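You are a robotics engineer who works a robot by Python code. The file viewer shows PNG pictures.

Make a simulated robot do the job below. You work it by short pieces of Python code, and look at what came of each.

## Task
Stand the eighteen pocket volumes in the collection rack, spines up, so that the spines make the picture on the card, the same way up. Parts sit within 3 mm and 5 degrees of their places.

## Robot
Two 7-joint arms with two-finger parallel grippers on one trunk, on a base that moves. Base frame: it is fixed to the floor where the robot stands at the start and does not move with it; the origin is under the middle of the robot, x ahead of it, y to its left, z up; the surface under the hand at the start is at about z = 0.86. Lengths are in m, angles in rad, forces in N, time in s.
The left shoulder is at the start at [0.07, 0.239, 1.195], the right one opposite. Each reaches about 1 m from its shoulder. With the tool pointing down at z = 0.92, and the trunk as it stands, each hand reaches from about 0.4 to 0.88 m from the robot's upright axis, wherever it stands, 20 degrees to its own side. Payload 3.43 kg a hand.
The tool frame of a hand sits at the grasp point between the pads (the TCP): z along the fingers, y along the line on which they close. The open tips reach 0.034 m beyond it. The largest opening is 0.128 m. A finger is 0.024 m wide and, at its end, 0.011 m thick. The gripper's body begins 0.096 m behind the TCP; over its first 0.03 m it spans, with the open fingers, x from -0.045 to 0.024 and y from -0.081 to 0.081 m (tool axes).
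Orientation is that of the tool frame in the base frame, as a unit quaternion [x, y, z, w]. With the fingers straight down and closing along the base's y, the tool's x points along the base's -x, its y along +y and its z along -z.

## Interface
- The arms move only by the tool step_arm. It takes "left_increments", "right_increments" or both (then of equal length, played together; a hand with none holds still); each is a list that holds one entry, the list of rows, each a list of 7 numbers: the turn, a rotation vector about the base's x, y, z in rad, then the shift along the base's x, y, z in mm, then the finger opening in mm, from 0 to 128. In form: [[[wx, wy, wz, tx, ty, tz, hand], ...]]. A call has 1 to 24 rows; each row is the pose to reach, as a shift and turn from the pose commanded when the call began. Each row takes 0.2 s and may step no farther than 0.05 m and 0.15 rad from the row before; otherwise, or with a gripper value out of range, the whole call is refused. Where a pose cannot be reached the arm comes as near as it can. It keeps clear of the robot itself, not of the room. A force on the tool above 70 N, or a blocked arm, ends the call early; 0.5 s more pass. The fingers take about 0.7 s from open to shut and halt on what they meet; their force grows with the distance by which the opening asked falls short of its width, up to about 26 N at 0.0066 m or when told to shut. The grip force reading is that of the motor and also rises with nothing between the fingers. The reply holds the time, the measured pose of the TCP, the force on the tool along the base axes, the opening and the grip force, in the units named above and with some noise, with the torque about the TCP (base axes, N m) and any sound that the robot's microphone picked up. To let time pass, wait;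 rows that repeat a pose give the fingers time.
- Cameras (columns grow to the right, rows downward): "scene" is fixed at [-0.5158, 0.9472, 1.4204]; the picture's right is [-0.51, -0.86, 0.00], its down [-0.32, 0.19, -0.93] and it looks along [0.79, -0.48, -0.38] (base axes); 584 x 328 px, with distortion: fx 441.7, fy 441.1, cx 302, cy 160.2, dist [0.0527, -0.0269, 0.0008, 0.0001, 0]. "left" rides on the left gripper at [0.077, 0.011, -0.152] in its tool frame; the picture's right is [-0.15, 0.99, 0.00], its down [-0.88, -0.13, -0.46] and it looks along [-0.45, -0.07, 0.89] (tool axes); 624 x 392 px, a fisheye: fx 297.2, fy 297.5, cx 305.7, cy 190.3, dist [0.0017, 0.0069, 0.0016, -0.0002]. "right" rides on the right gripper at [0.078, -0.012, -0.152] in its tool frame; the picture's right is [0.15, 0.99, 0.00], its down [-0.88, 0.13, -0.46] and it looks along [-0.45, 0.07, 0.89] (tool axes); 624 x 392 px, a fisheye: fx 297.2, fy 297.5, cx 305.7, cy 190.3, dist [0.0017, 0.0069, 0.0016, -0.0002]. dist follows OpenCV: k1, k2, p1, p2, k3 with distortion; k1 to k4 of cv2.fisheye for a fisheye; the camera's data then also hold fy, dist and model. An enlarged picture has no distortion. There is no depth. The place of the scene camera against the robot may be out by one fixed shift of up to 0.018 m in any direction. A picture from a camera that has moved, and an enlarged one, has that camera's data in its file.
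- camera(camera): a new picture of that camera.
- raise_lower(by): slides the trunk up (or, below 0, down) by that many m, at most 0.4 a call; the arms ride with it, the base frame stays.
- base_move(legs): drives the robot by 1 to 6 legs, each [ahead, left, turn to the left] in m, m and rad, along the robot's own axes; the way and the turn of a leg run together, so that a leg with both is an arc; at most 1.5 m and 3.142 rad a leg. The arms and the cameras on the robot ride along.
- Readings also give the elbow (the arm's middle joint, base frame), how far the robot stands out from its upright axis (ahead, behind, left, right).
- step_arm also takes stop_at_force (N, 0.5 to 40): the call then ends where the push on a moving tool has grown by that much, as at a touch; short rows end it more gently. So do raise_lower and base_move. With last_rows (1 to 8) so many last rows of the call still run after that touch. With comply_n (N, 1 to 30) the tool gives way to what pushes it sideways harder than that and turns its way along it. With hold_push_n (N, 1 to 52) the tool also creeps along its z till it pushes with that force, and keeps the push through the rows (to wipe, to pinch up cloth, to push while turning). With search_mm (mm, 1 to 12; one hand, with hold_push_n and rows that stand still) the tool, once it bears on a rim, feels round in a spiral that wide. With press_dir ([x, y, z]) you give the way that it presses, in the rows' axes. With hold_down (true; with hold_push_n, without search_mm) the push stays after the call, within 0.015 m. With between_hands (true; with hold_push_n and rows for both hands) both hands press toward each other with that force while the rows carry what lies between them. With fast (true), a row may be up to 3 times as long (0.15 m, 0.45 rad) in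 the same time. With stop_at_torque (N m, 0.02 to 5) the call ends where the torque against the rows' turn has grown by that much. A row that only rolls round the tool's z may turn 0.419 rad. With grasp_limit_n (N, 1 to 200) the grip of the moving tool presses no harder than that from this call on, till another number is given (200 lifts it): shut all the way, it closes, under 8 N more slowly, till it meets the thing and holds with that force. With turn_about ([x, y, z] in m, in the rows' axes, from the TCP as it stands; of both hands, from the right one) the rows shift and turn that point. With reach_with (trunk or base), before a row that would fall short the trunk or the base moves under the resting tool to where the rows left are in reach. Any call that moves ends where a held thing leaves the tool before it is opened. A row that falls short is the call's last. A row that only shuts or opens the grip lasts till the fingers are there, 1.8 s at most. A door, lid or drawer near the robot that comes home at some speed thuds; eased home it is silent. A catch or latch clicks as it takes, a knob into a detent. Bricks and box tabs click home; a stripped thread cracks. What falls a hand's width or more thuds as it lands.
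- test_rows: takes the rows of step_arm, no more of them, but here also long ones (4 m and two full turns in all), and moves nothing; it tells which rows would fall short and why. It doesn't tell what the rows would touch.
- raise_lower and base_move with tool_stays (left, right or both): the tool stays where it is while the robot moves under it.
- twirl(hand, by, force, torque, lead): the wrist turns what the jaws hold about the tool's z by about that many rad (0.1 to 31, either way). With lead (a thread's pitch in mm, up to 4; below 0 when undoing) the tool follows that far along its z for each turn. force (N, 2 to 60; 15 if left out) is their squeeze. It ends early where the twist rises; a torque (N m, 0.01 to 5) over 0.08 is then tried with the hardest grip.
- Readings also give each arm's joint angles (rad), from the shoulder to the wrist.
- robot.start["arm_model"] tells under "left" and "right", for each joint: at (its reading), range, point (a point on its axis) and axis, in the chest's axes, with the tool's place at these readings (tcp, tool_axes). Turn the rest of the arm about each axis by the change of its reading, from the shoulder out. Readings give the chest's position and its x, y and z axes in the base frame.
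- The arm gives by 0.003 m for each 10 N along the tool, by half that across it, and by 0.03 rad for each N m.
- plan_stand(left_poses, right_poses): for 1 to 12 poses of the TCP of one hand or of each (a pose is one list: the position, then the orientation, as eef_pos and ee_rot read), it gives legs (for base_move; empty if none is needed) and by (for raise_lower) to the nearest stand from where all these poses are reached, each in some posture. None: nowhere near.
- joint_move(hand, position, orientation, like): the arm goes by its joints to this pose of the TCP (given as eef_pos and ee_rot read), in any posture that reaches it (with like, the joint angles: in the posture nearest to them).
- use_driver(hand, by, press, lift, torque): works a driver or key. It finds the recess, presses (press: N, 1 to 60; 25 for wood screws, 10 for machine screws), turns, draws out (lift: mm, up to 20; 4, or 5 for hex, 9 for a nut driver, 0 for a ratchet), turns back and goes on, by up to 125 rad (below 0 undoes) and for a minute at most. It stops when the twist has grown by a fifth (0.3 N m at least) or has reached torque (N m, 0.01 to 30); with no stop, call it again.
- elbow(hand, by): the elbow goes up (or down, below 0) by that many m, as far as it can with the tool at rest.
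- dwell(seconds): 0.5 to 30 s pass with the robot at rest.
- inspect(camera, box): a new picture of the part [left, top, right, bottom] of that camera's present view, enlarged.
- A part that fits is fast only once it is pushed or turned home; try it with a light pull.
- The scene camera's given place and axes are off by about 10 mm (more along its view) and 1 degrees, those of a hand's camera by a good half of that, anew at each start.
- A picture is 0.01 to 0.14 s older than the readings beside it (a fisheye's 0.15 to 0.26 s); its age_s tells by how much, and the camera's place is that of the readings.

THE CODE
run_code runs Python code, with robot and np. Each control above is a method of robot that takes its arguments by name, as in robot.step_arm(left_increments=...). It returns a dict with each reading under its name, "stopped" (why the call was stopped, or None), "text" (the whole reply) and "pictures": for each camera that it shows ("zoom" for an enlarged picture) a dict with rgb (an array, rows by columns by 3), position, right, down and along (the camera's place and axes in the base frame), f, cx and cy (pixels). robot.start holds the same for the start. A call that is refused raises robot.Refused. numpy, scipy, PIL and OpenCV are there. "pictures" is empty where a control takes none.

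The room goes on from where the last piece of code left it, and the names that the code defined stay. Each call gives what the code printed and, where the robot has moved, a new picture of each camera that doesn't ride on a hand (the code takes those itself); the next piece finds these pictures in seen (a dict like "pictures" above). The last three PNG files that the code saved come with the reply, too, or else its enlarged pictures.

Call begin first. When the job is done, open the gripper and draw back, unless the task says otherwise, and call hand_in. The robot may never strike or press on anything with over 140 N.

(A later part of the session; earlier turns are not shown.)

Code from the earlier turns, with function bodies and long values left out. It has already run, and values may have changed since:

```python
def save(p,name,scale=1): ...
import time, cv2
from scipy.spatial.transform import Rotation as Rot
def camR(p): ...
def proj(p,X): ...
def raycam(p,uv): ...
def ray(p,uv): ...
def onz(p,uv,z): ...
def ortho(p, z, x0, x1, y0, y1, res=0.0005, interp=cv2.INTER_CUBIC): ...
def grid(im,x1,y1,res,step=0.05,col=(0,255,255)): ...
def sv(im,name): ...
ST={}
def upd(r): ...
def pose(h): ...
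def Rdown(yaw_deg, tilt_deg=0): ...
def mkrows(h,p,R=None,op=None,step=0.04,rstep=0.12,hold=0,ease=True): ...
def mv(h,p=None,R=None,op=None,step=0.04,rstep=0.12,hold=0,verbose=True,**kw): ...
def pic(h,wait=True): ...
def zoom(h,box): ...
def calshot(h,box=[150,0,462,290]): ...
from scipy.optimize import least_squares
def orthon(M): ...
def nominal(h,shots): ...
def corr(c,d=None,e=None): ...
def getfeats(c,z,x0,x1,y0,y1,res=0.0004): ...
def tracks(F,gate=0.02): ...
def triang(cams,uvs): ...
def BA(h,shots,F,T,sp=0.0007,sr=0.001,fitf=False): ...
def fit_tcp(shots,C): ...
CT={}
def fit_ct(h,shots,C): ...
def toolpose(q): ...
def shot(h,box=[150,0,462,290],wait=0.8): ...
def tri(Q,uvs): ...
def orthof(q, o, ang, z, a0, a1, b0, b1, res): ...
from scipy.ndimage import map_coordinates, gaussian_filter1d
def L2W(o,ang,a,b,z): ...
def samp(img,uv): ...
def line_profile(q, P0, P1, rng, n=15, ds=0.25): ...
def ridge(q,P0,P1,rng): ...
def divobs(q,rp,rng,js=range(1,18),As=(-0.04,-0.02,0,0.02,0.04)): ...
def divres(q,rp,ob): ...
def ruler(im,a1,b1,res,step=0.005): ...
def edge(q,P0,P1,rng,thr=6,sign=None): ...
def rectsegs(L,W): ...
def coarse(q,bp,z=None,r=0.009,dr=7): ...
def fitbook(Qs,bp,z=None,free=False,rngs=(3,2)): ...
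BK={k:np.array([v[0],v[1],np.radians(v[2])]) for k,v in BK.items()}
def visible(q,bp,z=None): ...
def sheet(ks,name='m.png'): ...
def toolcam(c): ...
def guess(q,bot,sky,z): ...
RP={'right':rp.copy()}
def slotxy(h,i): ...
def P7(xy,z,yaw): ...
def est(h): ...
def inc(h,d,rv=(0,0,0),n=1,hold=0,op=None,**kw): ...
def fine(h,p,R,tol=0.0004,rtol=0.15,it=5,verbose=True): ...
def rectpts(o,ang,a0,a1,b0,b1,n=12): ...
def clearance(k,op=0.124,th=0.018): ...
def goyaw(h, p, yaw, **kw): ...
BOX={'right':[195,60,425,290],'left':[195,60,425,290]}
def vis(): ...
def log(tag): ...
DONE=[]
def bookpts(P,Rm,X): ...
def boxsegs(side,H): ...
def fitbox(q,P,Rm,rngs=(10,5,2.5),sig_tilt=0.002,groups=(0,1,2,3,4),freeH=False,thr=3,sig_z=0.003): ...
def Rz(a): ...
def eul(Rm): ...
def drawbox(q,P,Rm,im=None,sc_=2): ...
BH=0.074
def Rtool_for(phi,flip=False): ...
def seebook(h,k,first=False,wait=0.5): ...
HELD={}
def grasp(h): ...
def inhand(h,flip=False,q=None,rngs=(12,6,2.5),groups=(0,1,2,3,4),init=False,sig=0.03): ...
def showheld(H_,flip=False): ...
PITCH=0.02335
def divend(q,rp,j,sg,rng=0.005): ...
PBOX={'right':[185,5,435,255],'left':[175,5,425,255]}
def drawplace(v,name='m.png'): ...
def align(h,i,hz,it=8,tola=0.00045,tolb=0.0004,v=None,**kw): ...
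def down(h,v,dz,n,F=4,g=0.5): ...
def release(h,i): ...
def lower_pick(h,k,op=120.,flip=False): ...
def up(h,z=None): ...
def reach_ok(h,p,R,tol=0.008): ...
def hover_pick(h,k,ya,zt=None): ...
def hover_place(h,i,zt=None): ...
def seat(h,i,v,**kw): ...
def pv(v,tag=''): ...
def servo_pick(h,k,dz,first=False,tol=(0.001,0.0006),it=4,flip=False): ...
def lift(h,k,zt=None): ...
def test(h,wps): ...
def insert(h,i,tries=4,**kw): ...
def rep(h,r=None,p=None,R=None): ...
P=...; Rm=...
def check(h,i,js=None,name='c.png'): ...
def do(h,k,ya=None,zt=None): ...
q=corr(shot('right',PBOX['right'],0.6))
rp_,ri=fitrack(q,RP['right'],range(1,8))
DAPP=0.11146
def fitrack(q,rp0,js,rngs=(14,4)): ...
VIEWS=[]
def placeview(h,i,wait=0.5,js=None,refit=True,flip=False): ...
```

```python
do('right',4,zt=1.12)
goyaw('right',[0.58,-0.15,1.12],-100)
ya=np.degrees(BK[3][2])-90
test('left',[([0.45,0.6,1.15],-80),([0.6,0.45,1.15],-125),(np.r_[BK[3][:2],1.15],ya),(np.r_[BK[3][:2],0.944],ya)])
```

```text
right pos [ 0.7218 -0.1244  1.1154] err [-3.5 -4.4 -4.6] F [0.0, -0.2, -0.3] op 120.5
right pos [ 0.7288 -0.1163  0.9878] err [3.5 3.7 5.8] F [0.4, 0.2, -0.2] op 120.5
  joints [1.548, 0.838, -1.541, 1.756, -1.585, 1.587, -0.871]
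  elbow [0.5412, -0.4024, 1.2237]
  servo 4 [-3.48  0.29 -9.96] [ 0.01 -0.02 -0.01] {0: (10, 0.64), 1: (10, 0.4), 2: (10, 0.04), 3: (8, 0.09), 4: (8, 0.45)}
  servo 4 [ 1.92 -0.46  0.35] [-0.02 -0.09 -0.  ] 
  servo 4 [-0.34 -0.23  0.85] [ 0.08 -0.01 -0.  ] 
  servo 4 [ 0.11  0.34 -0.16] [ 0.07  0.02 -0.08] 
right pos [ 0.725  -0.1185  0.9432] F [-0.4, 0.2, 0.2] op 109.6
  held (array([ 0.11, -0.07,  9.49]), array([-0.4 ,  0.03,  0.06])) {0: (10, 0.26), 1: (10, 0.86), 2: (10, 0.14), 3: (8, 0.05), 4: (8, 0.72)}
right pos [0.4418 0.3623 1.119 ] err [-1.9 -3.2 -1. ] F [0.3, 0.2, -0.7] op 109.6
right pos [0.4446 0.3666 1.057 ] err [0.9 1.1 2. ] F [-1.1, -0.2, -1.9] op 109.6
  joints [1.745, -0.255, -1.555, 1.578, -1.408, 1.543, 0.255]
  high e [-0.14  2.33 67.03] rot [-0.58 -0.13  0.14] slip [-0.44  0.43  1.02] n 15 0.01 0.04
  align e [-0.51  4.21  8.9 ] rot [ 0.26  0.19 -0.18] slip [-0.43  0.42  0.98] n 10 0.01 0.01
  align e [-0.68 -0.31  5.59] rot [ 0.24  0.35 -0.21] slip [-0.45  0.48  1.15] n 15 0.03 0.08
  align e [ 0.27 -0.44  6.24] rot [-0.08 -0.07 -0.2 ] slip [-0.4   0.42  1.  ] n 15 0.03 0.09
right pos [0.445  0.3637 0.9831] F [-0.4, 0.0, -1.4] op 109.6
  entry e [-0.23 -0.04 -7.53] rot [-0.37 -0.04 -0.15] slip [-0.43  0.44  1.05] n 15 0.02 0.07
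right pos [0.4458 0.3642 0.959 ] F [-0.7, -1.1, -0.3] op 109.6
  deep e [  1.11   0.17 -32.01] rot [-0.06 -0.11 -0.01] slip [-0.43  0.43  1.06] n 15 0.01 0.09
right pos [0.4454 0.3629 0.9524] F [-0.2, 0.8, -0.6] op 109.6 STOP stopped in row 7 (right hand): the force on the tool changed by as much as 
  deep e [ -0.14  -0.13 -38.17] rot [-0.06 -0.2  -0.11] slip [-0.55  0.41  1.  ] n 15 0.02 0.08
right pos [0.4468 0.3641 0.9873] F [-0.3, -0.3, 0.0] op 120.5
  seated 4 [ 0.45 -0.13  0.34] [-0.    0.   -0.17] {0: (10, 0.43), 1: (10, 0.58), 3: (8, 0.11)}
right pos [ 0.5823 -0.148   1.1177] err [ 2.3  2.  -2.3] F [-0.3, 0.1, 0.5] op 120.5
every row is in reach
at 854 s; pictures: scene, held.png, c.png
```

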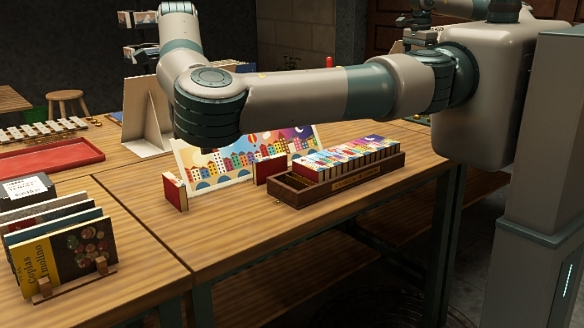

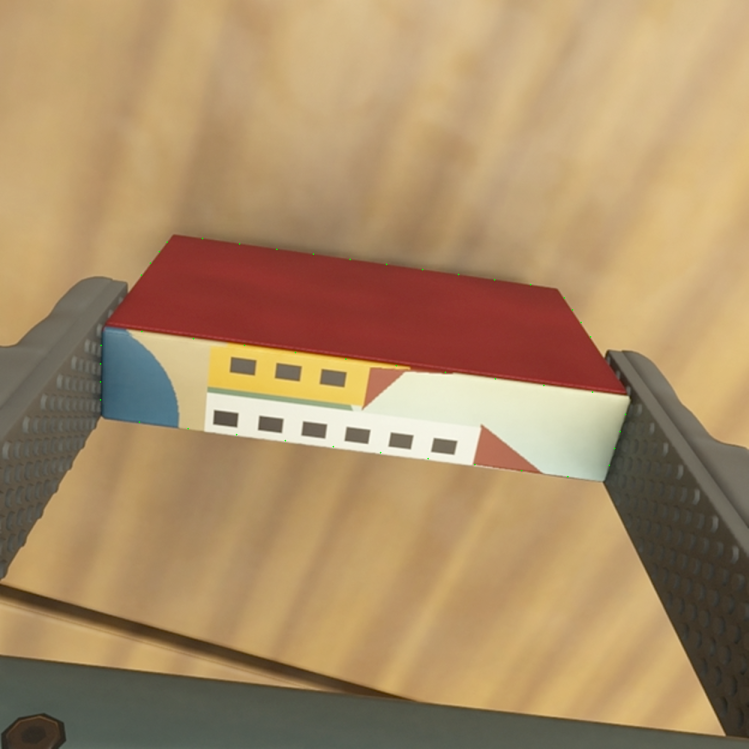

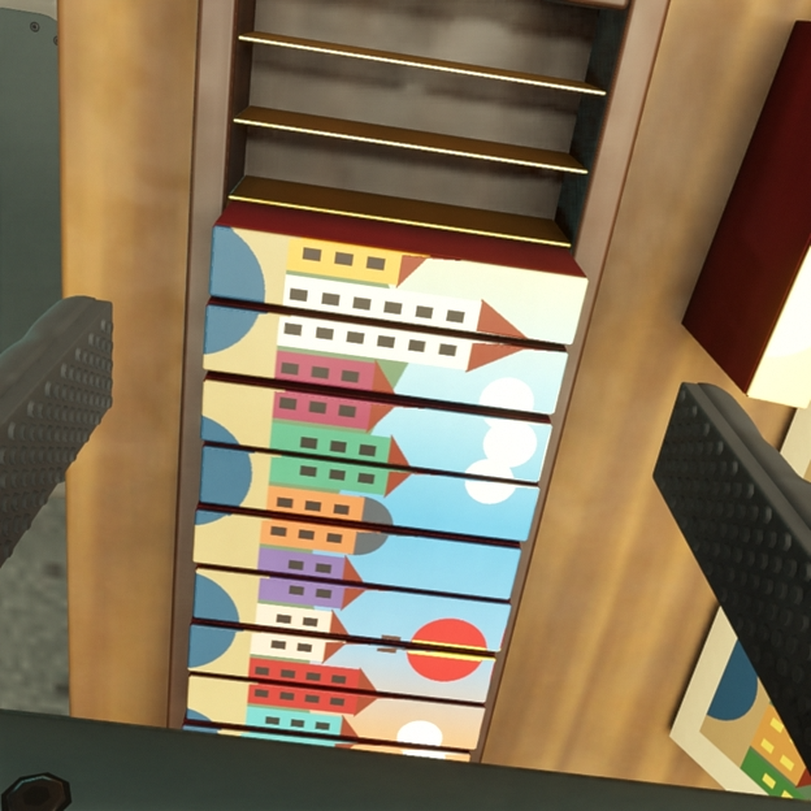

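```python
up('left',1.15);goyaw('left',[0.6,0.45,1.15],-125);print(ST['left_elbow'],ST['left_joint angles'])
hover_pick('left',3,ya,1.15);print(ST['left_elbow'])
assert ST['left_elbow'][2]>1.13
q,P,Rm,d=lower_pick('left',3);print(ST['left_elbow'])
sv(drawbox(q,P,Rm),'m.png')
```

```text
left pos [0.6022 0.4441 1.1505] err [ 2.2 -5.9  0.5] F [-0.7, 0.1, 0.5] op 120.5
[0.3456, 0.652, 1.3106] [1.826, 0.834, -1.491, 1.765, 1.792, -1.801, -1.393]
left pos [0.8004 0.2915 1.1541] err [-6.   4.9  4.1] F [-0.4, 1.0, 0.6] op 120.5
Traceback (most recent call last):
  File "code52", line 3, in <module>
    hover_pick('left',3,ya,1.15);print(ST['left_elbow'])
    ~~~~~~~~~~^^^^^^^^^^^^^^^^^^
  File "code32", line 45, in hover_pick
    goyaw(h,np.r_[BK[k][:2],zt],ya);reach_ok(h,np.r_[BK[k][:2],zt],Rdown(ya))
                                    ~~~~~~~~^^^^^^^^^^^^^^^^^^^^^^^^^^^^^^^^^
  File "code32", line 40, in reach_ok
    if np.linalg.norm(q-p)>tol or (Rq*R.inv()).magnitude()>0.03: raise RuntimeError('fell short %s'%np.round((q-p)*1000,1))
                                                                 ^^^^^^^^^^^^^^^^^^^^^^^^^^^^^^^^^^^^^^^^^^^^^^^^^^^^^^^^^^
RuntimeError: fell short [-6.   4.9  4.1]
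at 860 s; pictures: scene
```

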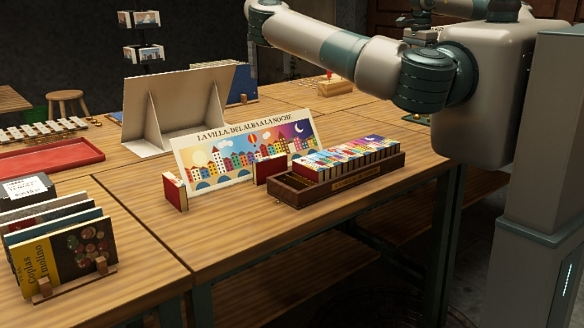

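```python
upd(robot.dwell(seconds=0.6));print(pose('left')[0],ST['left_elbow'],ST['left_joint angles'])
hover_pick('left',3,ya,1.15);print(ST['left_elbow'])
assert ST['left_elbow'][2]>1.13
q,P,Rm,d=lower_pick('left',3);print(ST['left_elbow'])
sv(drawbox(q,P,Rm),'m.png')
```

```text
[0.8017 0.2891 1.1556] [0.5007, 0.4339, 1.3171] [1.775, 0.208, -1.489, 0.918, 1.658, -1.784, -2.442]
left pos [0.8075 0.2883 1.147 ] err [ 1.1  1.7 -3. ] F [0.2, 0.0, 0.1] op 120.5
left pos [0.8056 0.2845 0.983 ] err [-0.8 -2.1  1. ] F [0.1, 0.4, -0.2] op 120.5
  joints [1.548, 0.234, -1.553, 1.007, 1.545, -1.567, -2.398]
[0.5067, 0.4509, 1.2234]
  servo 3 [-3.63  2.39 -5.19] [-0.01 -0.12 -0.34] {0: (10, 0.57), 1: (10, 0.32), 2: (10, 0.21), 3: (8, 0.26), 4: (8, 0.19)}
  servo 3 [ 0.09 -1.29 -0.22] [-0.01 -0.28  0.17] 
  servo 3 [ 0.05 -1.27 -0.33] [-0.01 -0.27  0.17] 
  servo 3 [0.35 0.44 0.31] [ 0.13  0.06 -0.36] 
  servo 3 [-0.09 -0.02 -0.84] [ 0.16 -0.04 -0.24] 
[0.5029, 0.4462, 1.2]
at 871 s; pictures: scene, m.png
```

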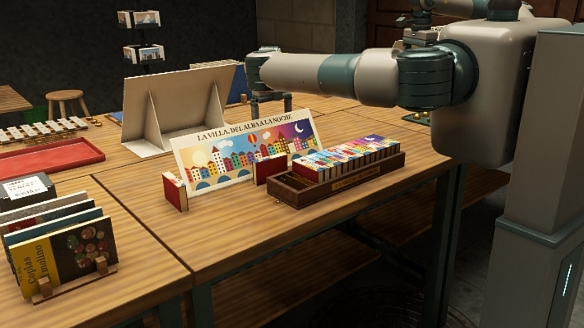

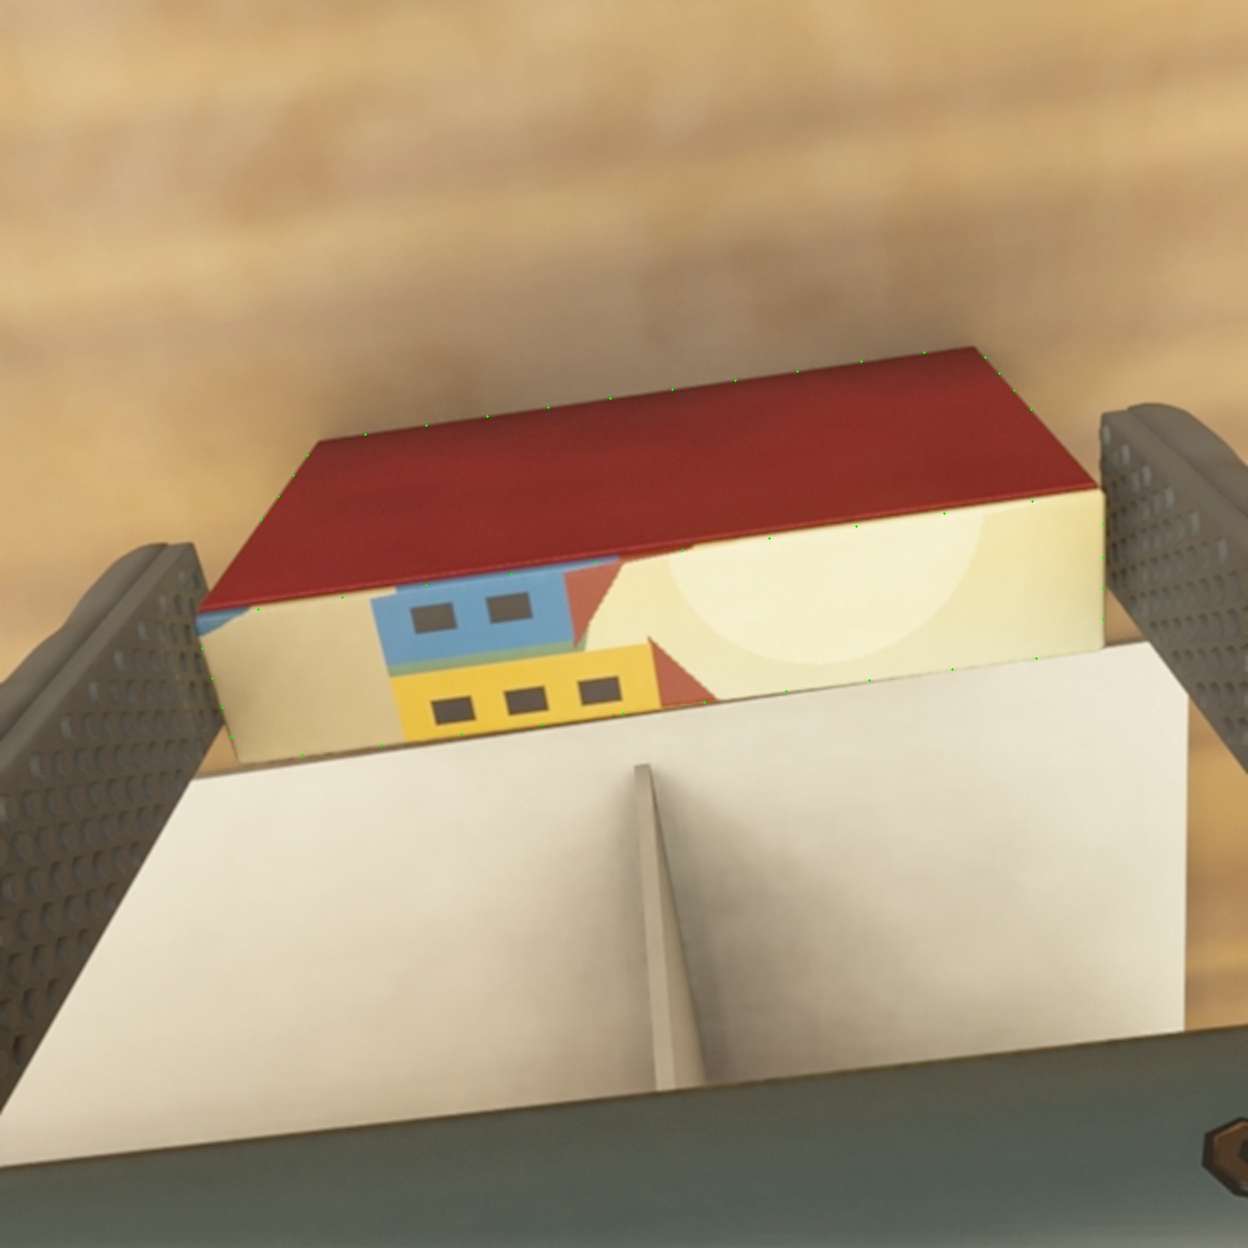

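```python
def reach_ok(h,p,R,tol=0.012):
    q,Rq=pose(h)
    if np.linalg.norm(q-p)>tol or (Rq*R.inv()).magnitude()>0.03: raise RuntimeError('fell short %s'%np.round((q-p)*1000,1))
lift('left',3,1.15);print(pose('left')[0]);assert pose('left')[0][2]>1.14
hover_place('left',3,1.15);v=insert('left',3)
release('left',3);up('left');check('left',3)
drawplace([w for w in VIEWS if w['i']==3 and w['e'][2]>0][-1])
```

```text
left pos [0.8072 0.2892 0.9447] F [-0.1, -0.9, 0.5] op 109.4
  held (array([-1.58, -0.24, 10.7 ]), array([-0.12,  0.09, -0.26])) {0: (10, 0.33), 1: (10, 1.21), 2: (10, 0.13), 3: (8, 0.03), 4: (8, 0.36)}
[0.8077 0.2857 1.152 ]
left pos [0.4415 0.3925 1.149 ] err [ 0.7  3.9 -1. ] F [0.3, 0.8, -0.6] op 109.4
left pos [0.4382 0.3906 1.0543] err [-2.6  2.  -0.7] F [1.0, 0.1, -1.7] op 109.4
  joints [1.782, 1.011, -1.604, 2.389, 1.756, -1.59, -0.187]
  high e [-1.3   2.87 62.31] rot [-0.1   0.39 -0.07] slip [-0.3   0.05 -0.04] n 10 0.03 0.03
  align e [0.8  2.83 9.09] rot [ 0.07 -0.18 -0.08] slip [-0.3   0.05 -0.04] n 10 0.05 0.17
  align e [ 0.36 -1.17  6.71] rot [-0.04 -0.26 -0.06] slip [-0.39  0.05 -0.03] n 10 0.01 0.0
  align e [ 0.22 -1.36  5.69] rot [-0.05  0.37 -0.07] slip [-0.4   0.04 -0.02] n 10 0.02 0.05
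  align e [-0.46 -0.5   6.35] rot [-0.02  0.38 -0.06] slip [-0.38  0.04 -0.04] n 10 0.02 0.06
  align e [ 0.64 -0.63  5.01] rot [ 0.08 -0.18 -0.08] slip [-0.02  0.06 -0.04] n 10 0.02 0.09
  align e [ 0.29 -0.26  6.4 ] rot [ 0.03 -0.15  0.43] slip [-0.1   0.05 -0.03] n 10 0.02 0.11
left pos [0.44   0.3868 0.9838] F [1.3, -1.6, 0.0] op 109.4
  entry e [-0.05 -0.13 -6.7 ] rot [-0.32 -0.23  0.18] slip [-0.3   0.06 -0.05] n 10 0.02 0.03
left pos [0.4404 0.3884 0.9657] F [0.3, -0.9, -2.0] op 109.4 STOP stopped in row 8 (left hand): the force on the tool changed by as much as w
  deep e [ -0.99  -0.02 -26.23] rot [-0.39 -0.14  0.02] slip [-0.06  0.05 -0.02] n 10 0.03 0.05
left pos [0.4408 0.3878 0.9573] F [0.3, -1.5, -0.3] op 109.4
  deep e [  0.02   0.01 -33.23] rot [-0.37 -0.19 -0.01] slip [-0.28  0.05 -0.  ] n 10 0.02 0.1
left pos [0.4414 0.3878 0.9527] F [0.4, -0.5, -0.5] op 109.4 STOP stopped in row 8 (left hand): the force on the tool changed by as much as w
  deep e [  0.33  -0.   -38.4 ] rot [-0.17 -0.16  0.11] slip [-0.4   0.05 -0.05] n 10 0.02 0.06
left pos [0.4406 0.3873 0.9879] F [1.0, -0.1, -0.3] op 120.3
  seated 3 [0.41 0.12 1.4 ] [-0.   -0.   -0.07] {0: (10, 0.51), 1: (10, 0.21), 3: (8, 0.08)}
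at 909 s; pictures: scene, held.png, c.png, m.png
```

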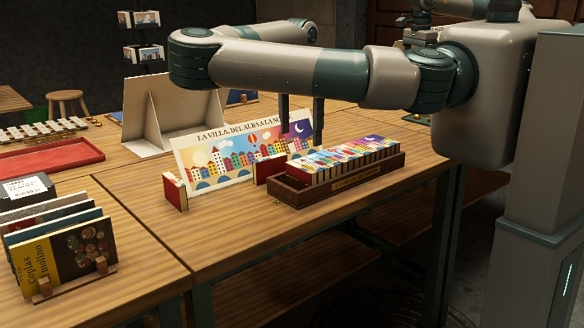

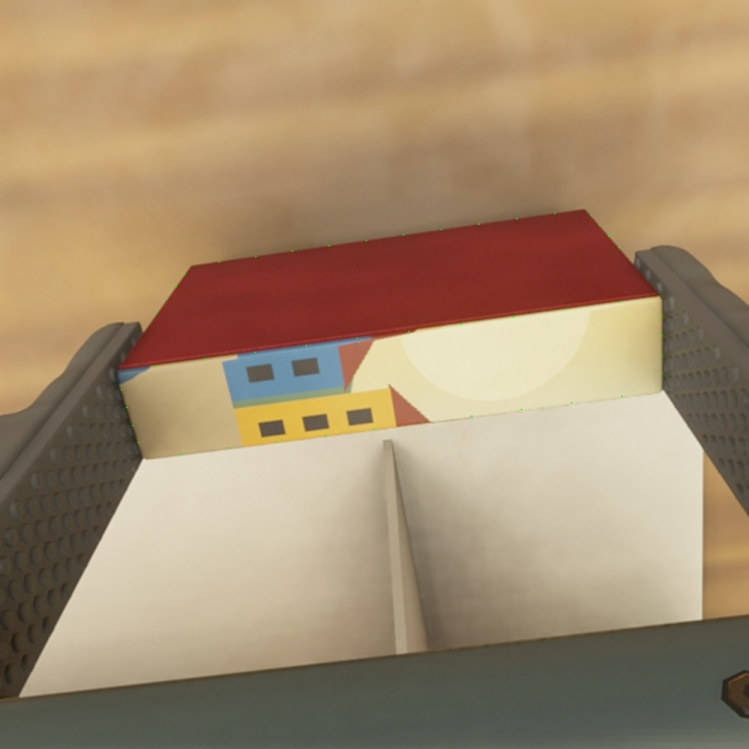

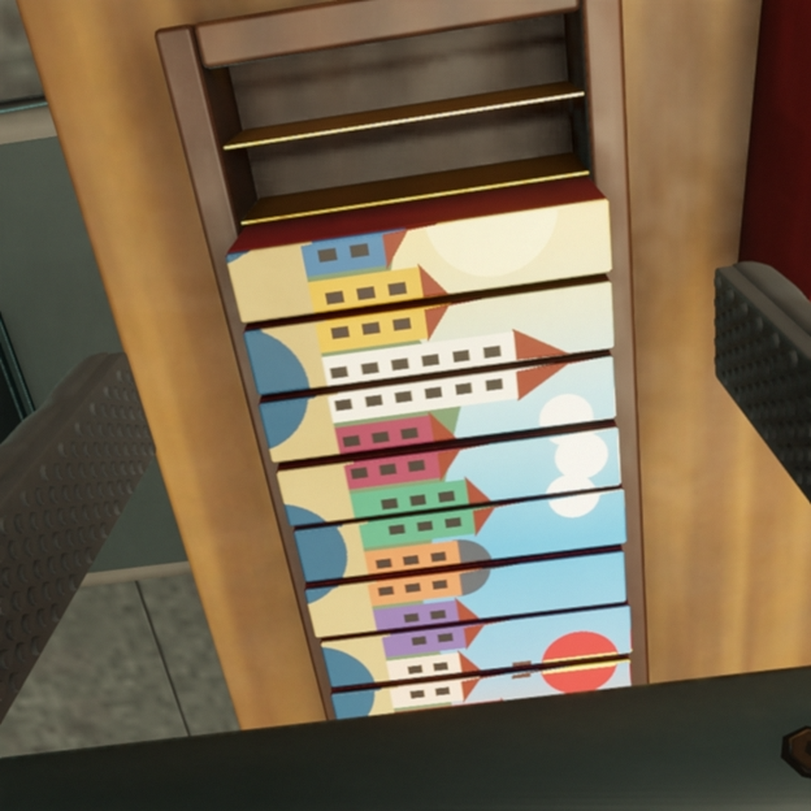

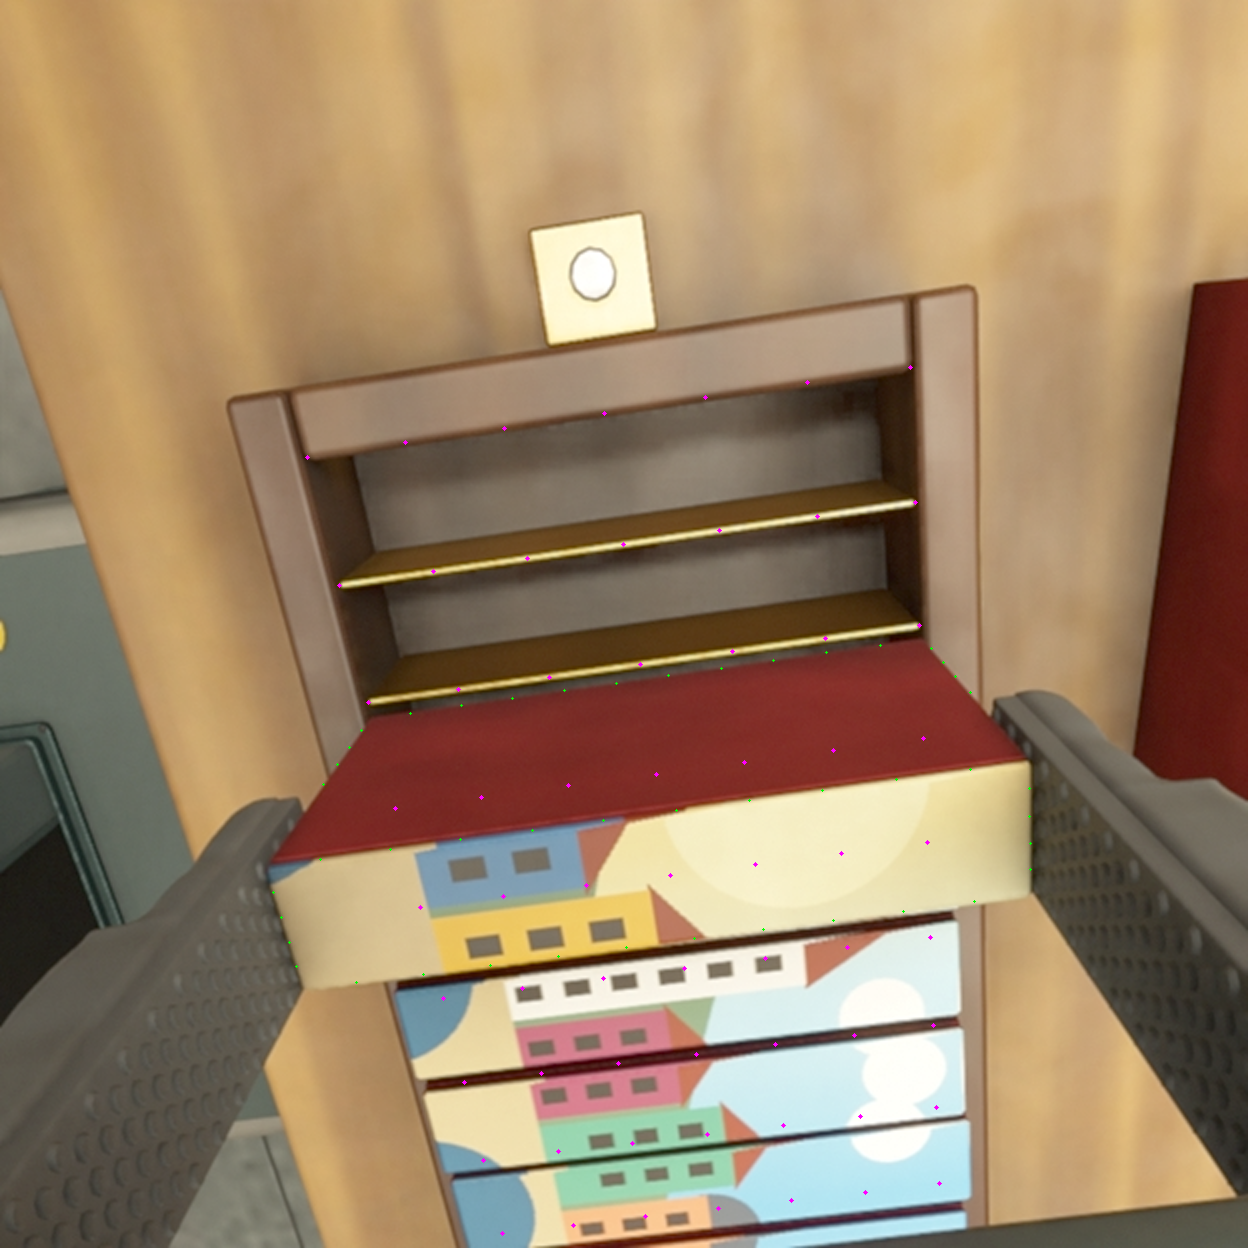

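```python
qref=corr(shot('left',BOX['left'],0.5));rref,ri=fitrack(qref,RP['left'],[1,2]);print(ri)
ZSP=0.0346
from scipy.ndimage import gaussian_filter
AA,BB=np.meshgrid(np.arange(-0.050,0.0501,0.0005),np.arange((9.5-8.4)*PITCH,(9.5-2.65)*PITCH,0.0005))
keep=abs(((BB/PITCH)%1)-0.5)<0.36   # leave out the gaps between the books
def spines(q,rp,blur):
    key='g%.1f'%blur
    if key not in q: q[key]=cv2.GaussianBlur(q['rgb'].astype(np.float32),(0,0),blur)
    uv=proj(q,L2W(rp,rp[2],AA,BB,rp[4]+ZSP))
    return np.stack([map_coordinates(q[key][...,c],[uv[...,1],uv[...,0]],order=1,mode='nearest') for c in range(3)],-1),uv
def fitend(q,rp0,h='left'):
    rp=rp0.copy();rp[3]=PITCH
    T_,R_=toolpose(q)
    for blur in (4.,1.8,0.9):
        ref,uvr=spines(qref,rref,blur)
        Wp=L2W(rp,rp[2],AA,BB,rp[4]+ZSP);Dt=(Wp-q['position'])@R_.as_matrix();t=CT[h][0]
        xs=t[0]+Dt[...,0]/Dt[...,2]*(0.010-t[2]);ys=t[1]+Dt[...,1]/Dt[...,2]*(-0.04-t[2]);xb=t[0]+Dt[...,0]/Dt[...,2]*(-0.096-t[2])
        _,uv=spines(q,rp,blur)
        m=keep&(xs<-0.017)&(abs(ys)<0.05)&(xb>0.027)&(uv>6).all(-1)&(uv<617).all(-1)&(uvr[...,1]<500)
        if m.sum()<2500: raise RuntimeError('few spine points %d'%m.sum())
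        r0=rp.copy();u=np.array([np.cos(rp[2]),np.sin(rp[2])]);v=np.array([-u[1],u[0]]);cb=BB[m].mean()
        def mk(x): return np.r_[r0[:2]+v*x[0]+u*(x[3]+cb*x[1]),r0[2]+x[1],PITCH,r0[4]+x[2]]
        Rf=ref[m]/255.
        def f(x):
            I=spines(q,mk(x*1e-3),blur)[0][m];out=[]
            for c in range(3):
                A=np.c_[np.ones(len(Rf)),Rf[:,c],Rf[:,c]**2,AA[m]*10*Rf[:,c],(BB[m]-cb)*10*Rf[:,c]];out.append(I[:,c]-A@np.linalg.lstsq(A,I[:,c],rcond=None)[0])
            return np.concatenate(out)
        def jac(x): 
            st=np.array([0.05,0.5,0.1,0.05]);return np.stack([(f(x+np.eye(4)[k]*st[k])-f(x-np.eye(4)[k]*st[k]))/(2*st[k]) for k in range(4)],1)
        s=least_squares(f,np.zeros(4),jac=jac,x_scale=[1,10,1,1],loss='soft_l1',f_scale=8,max_nfev=10);rp=mk(s.x*1e-3)
    return rp,dict(n=int(m.sum()),res=round(float(np.median(abs(s.fun))),2),len=0,z=round(rp[4],4),ang=round(np.degrees(rp[2]),2))
t=time.time()
for w in [w for w in VIEWS if w['i']==3][::2]:
    try:
        a,b=fitend(w['q'],RP['left']);r_=w['rp']
        print(np.round(w['e'][2]*1000),np.round(w['Rr'].T@(L2W(a,a[2],0,6.5*PITCH,a[4])-L2W(r_,r_[2],0,6.5*PITCH,r_[4]))*1000,2),round(np.degrees(a[2]-r_[2]),2),b)
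    except RuntimeError as e: print(e)
print(time.time()-t)
```

```text
{'n': 10, 'res': 0.03, 'len': 0.09, 'z': np.float64(0.9053), 'ang': np.float64(10.09)}
62.0 [-0.    0.09  0.38] -0.01 {'n': 17945, 'res': 1.01, 'len': 0, 'z': np.float64(0.9074), 'ang': np.float64(10.13)}
7.0 [0.04 0.07 0.8 ] -0.0 {'n': 15676, 'res': 1.58, 'len': 0, 'z': np.float64(0.9073), 'ang': np.float64(10.15)}
6.0 [ 0.06 -0.01  0.7 ] 0.01 {'n': 15510, 'res': 1.41, 'len': 0, 'z': np.float64(0.9059), 'ang': np.float64(10.02)}
6.0 [ 0.06 -0.03  0.66] 0.01 {'n': 15523, 'res': 1.59, 'len': 0, 'z': np.float64(0.9074), 'ang': np.float64(10.06)}
-26.0 [ 0.03 -0.    1.07] 0.02 {'n': 12336, 'res': 1.82, 'len': 0, 'z': np.float64(0.9069), 'ang': np.float64(10.09)}
-38.0 [ 0.01 -0.01  1.21] 0.01 {'n': 13431, 'res': 2.2, 'len': 0, 'z': np.float64(0.9064), 'ang': np.float64(10.12)}
29.53904390335083
at 909 s; pictures: scene, 1247_zoom.png
```

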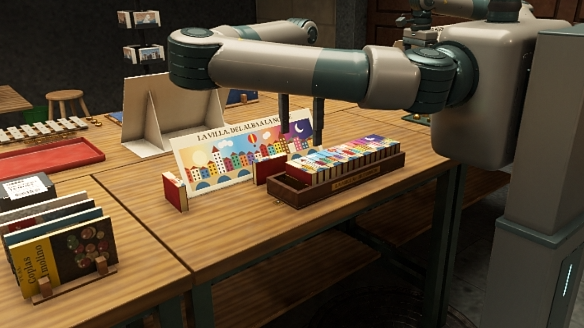

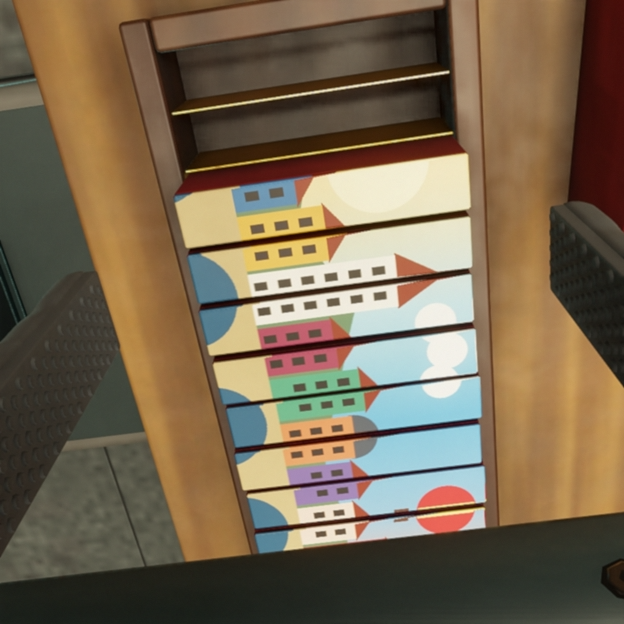

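```python
do('left',2)
for w in [w for w in VIEWS if w['i']==2][::3]:
    try:
        a,b=fitend(w['q'],RP['left']);r_=w['rp']
        print(np.round(w['e'][2]*1000),np.round(w['Rr'].T@(L2W(a,a[2],0,7.5*PITCH,a[4])-L2W(r_,r_[2],0,7.5*PITCH,r_[4]))*1000,2),round(np.degrees(a[2]-r_[2]),2),b)
    except RuntimeError as e: print(e)
```

```text
left pos [0.5653 0.416  1.0536] err [-0.8 -1.1 -1.4] F [0.3, 0.4, -0.4] op 120.3
left pos [0.5674 0.4182 0.9807] err [ 1.3  1.1 -1.3] F [-0.2, 0.1, 1.1] op 120.3
  joints [1.58, 0.888, -1.595, 1.993, 1.569, -1.555, -2.114]
  elbow [0.3343, 0.6663, 1.2266]
  servo 2 [-0.93  1.5  -2.86] [-0.13 -0.29 -0.07] {0: (10, 0.83), 1: (10, 0.47), 2: (10, 0.06), 3: (8, 0.12), 4: (8, 0.44)}
  servo 2 [ 0.2   1.24 -0.77] [-0.19  0.05 -0.04] 
  servo 2 [ 0.06  0.13 -1.04] [-0.27  0.05 -0.03] 
  servo 2 [ 0.53  0.86 -0.08] [-0.2   0.04 -0.03] 
  servo 2 [ 0.25  0.04 -0.46] [-0.28 -0.06 -0.02] 
left pos [0.5685 0.4188 0.9433] F [0.2, 0.2, -0.6] op 109.9
  held (array([-0.75, -0.16, 10.88]), array([-0.19, -0.12, -0.01])) {0: (10, 0.24), 1: (10, 1.5), 2: (10, 0.11), 3: (8, 0.1), 4: (8, 0.26)}
left pos [0.4329 0.4126 1.0579] err [-2.5  0.3  2.9] F [0.4, -0.1, -1.6] op 109.9
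  joints [1.813, 1.07, -1.604, 2.386, 1.775, -1.614, -0.26]
  high e [-2.21  3.54 66.04] rot [ 0.13 -0.19 -0.49] slip [-0.07  0.09  0.02] n 5 0.0 0.0
Traceback (most recent call last):
  File "code39", line 12, in insert
    v,ok=align(h,i,0.0058,**kw)
         ~~~~~^^^^^^^^^^^^^^^^^
  File "code29", line 5, in align
    if v is None or n>0: v=placeview(h,i,**kw)
                           ~~~~~~~~~^^^^^^^^^^
  File "code50", line 24, in placeview
    rp,ri=fitrack(q,RP[h],js) if i>1 else fitend(q,RP[h])
          ~~~~~~~^^^^^^^^^^^^
  File "code50", line 7, in fitrack
    if len(ob)<4: raise RuntimeError('few dividers %d'%len(ob))
                  ^^^^^^^^^^^^^^^^^^^^^^^^^^^^^^^^^^^^^^^^^^^^^
RuntimeError: few dividers 2
at 934 s; pictures: scene, held.png
```

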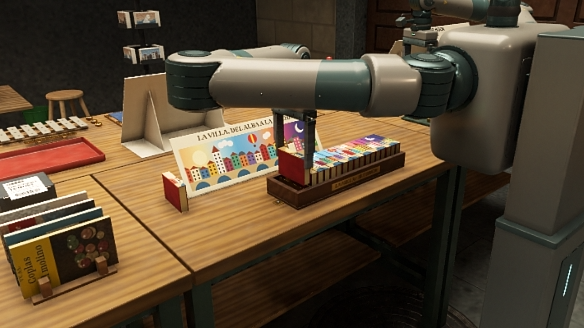

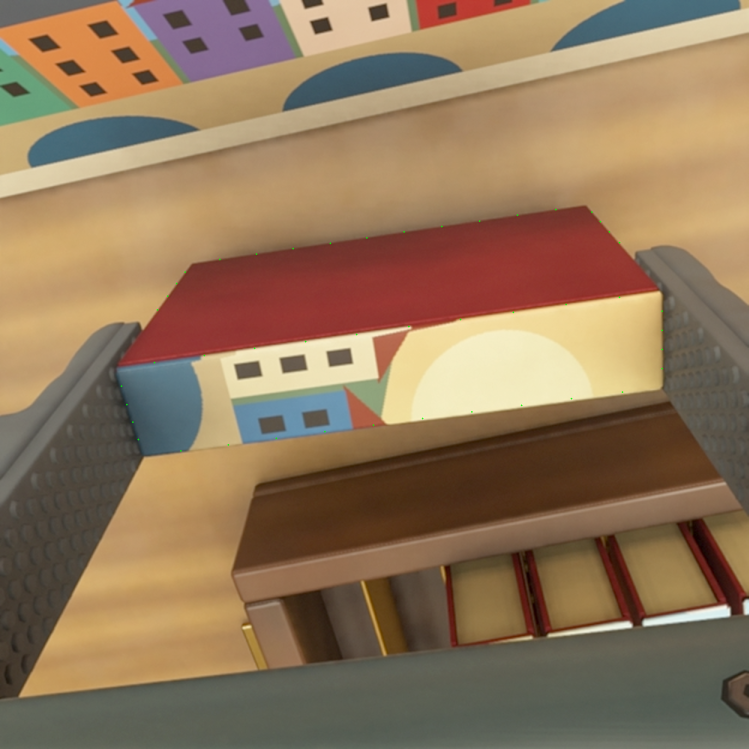

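```python
def placeview(h,i,wait=0.5,js=None,refit=True,flip=False):
    q=corr(shot(h,PBOX[h],wait))
    rp,ri=fitend(q,RP[h]);rp[4]-=0.0009
    if i==2:
        try:
            r2,_=fitrack(q,rp,[1],rngs=(3,3));print('   divider minus spines',np.round(Rz(rp[2]).T@(L2W(r2,r2[2],0,7.5*PITCH,r2[4])-L2W(rp,rp[2],0,7.5*PITCH,rp[4]))*1000,2))
        except RuntimeError as e: print('  ',e)
    RP[h]=0.5*RP[h]+0.5*rp
    T_,R_=toolpose(q);Rt=R_.as_matrix();t,Rb=HELD[h];P,Rm=T_+Rt@t,Rt@Rb
    _,P2,R2,info,H2=inhand(h,q=q,rngs=(3,2),groups=(0,1,3),sig=0.0005)
    slip=np.round((H2[0]-t)*1000,2)
    Rr=Rz(rp[2]);S0=L2W(rp,rp[2],0,(9.5-i)*PITCH,rp[4])
    e=Rr.T@(P+Rm@[0,0,-BH]-S0);er=Rot.from_matrix(Rr.T@Rm).as_rotvec()
    v=dict(q=q,rp=rp,ri=ri,P=P,Rm=Rm,e=e,er=er,Rr=Rr,T=T_,slip=slip,i=i,h=h);VIEWS.append(v);return v
v=placeview('left',2);pv(v);drawplace(v)
```

```text
few dividers 1
   e [-1.69  3.9   9.94] rot [ 0.21 -0.17 -0.01] slip [-0.05  0.1   0.01] n 15879 2.31 0
at 934 s; pictures: scene, m.png
```

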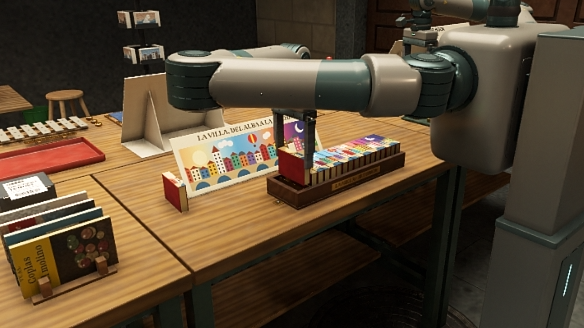

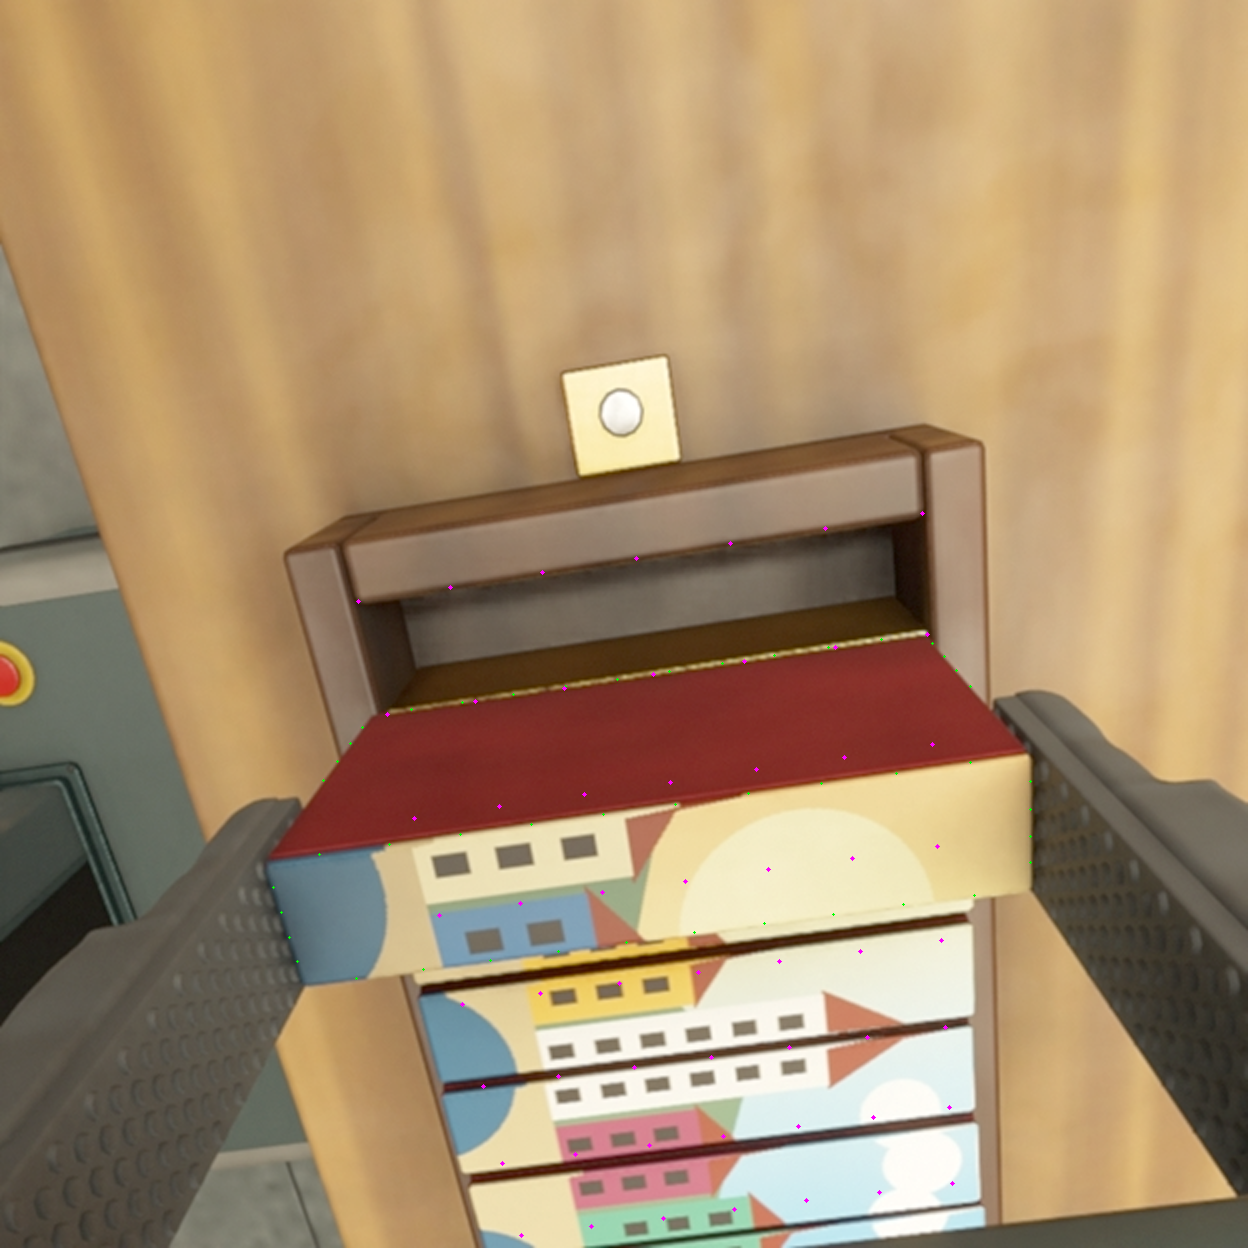

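```python
v=insert('left',2)
release('left',2);up('left');save(shot('left',BOX['left'],0.5),'c.png',1.3)
```

```text
few dividers 1
  high e [-1.69  3.9   9.95] rot [ 0.21 -0.17 -0.01] slip [-0.05  0.1   0.02] n 15879 2.32 0
   divider minus spines [0.   0.34 0.52]
  align e [-0.19  2.82  9.63] rot [-0.24  0.19 -0.01] slip [-0.11  0.11  0.06] n 15914 2.07 0
   divider minus spines [0.02 0.25 0.41]
  align e [ 0.25 -0.91  4.3 ] rot [-0.29  0.24 -0.04] slip [-0.04  0.1   0.08] n 15335 2.33 0
   divider minus spines [-0.02  0.39  0.73]
  align e [ 1.4  -0.52  7.07] rot [-0.15 -0.43 -0.02] slip [-0.11  0.11  0.09] n 15619 2.29 0
   divider minus spines [0.01 0.23 0.3 ]
  align e [ 0.57 -0.32  5.77] rot [ 0.11  0.06 -0.03] slip [-0.04  0.1   0.04] n 15477 2.33 0
   divider minus spines [-0.02  0.25  0.41]
  align e [ 0.25 -0.32  5.54] rot [ 0.11  0.06 -0.03] slip [-0.04  0.1   0.07] n 15366 3.08 0
left pos [0.4369 0.4091 0.9844] F [-0.2, -0.7, -0.4] op 109.9
   divider minus spines [-0.07  0.24  0.18]
  entry e [ 0.26 -0.17 -7.68] rot [-0.07  0.04  0.35] slip [-0.08  0.1   0.01] n 13668 2.26 0
left pos [0.4364 0.4092 0.9582] F [0.5, 0.8, -2.2] op 109.9
   divider minus spines [-0.09  0.06 -0.38]
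  deep e [ -1.01  -0.68 -33.52] rot [-0.14  0.14  0.44] slip [-0.08  0.1   0.12] n 11601 1.85 0
left pos [0.4368 0.4086 0.9507] F [0.6, 0.4, 0.4] op 109.9 STOP stopped in row 8 (left hand): the force on the tool changed by as much as w
   divider minus spines [-0.06  0.28 -0.02]
  deep e [ -1.04  -0.34 -39.18] rot [0.07 0.05 0.45] slip [-0.12  0.1   0.1 ] n 12841 2.01 0
left pos [0.4361 0.4094 0.988 ] F [0.6, 0.0, 0.7] op 119.5
at 956 s; pictures: scene, c.png
```

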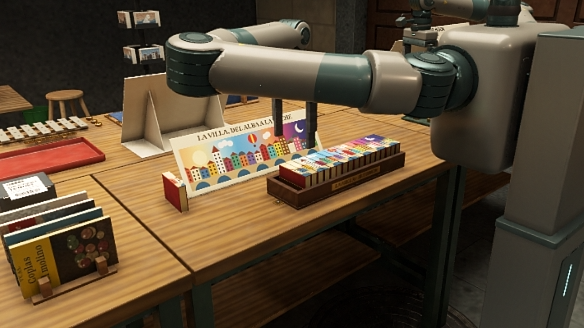

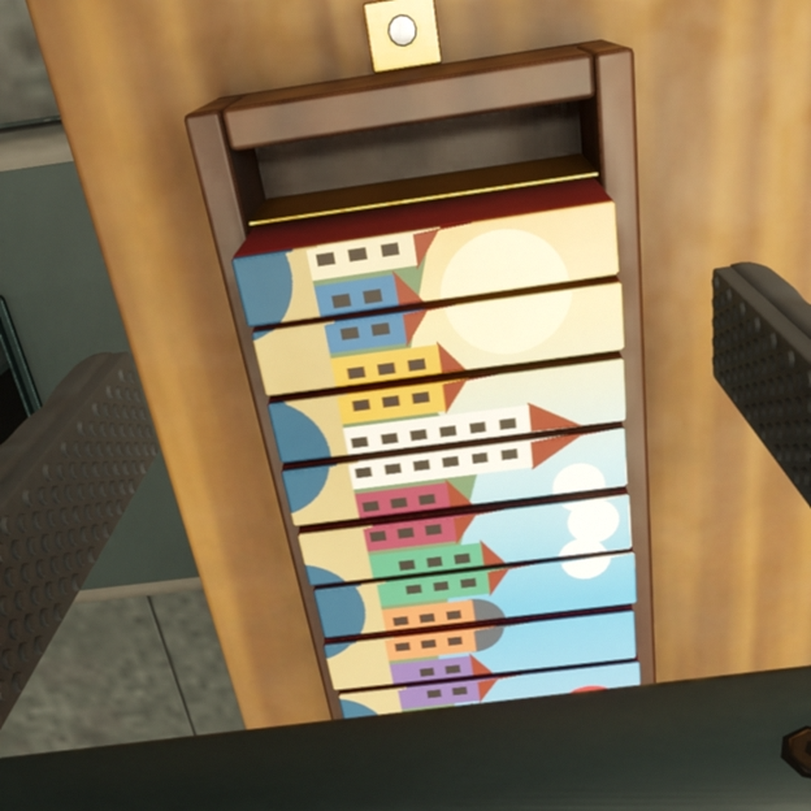

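```python
EB=0.0
ya=np.degrees(BK[1][2])-90
up('left',1.14);goyaw('left',np.r_[BK[1][:2],1.14],ya)
mv('left',np.r_[BK[1][:2],1.07],Rdown(ya),step=0.025)
q=corr(shot('left',[150,0,462,290],0.6));print(ST['left_elbow'])
im=drawbox(q,np.r_[BK[1][:2],0.934],Rz(BK[1][2]))
# the fingers' way down
b=BK[1]
for z_ in np.arange(0.91,1.03,0.01):
    for a_ in(0.060,0.072):
        u=proj(q,L2W(b,b[2],a_,-0.012,z_));cv2.circle(im,(int(u[0]*2),int(u[1]*2)),2,(255,0,255),-1)
sv(im,'m.png')
```

```text
left pos [0.5617 0.6998 1.1401] err [ 0.8 -1.3  0.1] F [0.3, -0.3, 0.6] op 119.5
left pos [0.5583 0.7022 1.069 ] err [-2.6  1.1 -1. ] F [-0.3, 0.6, -0.3] op 119.5
[0.2237, 0.7169, 1.256]
at 962 s; pictures: scene, m.png
```

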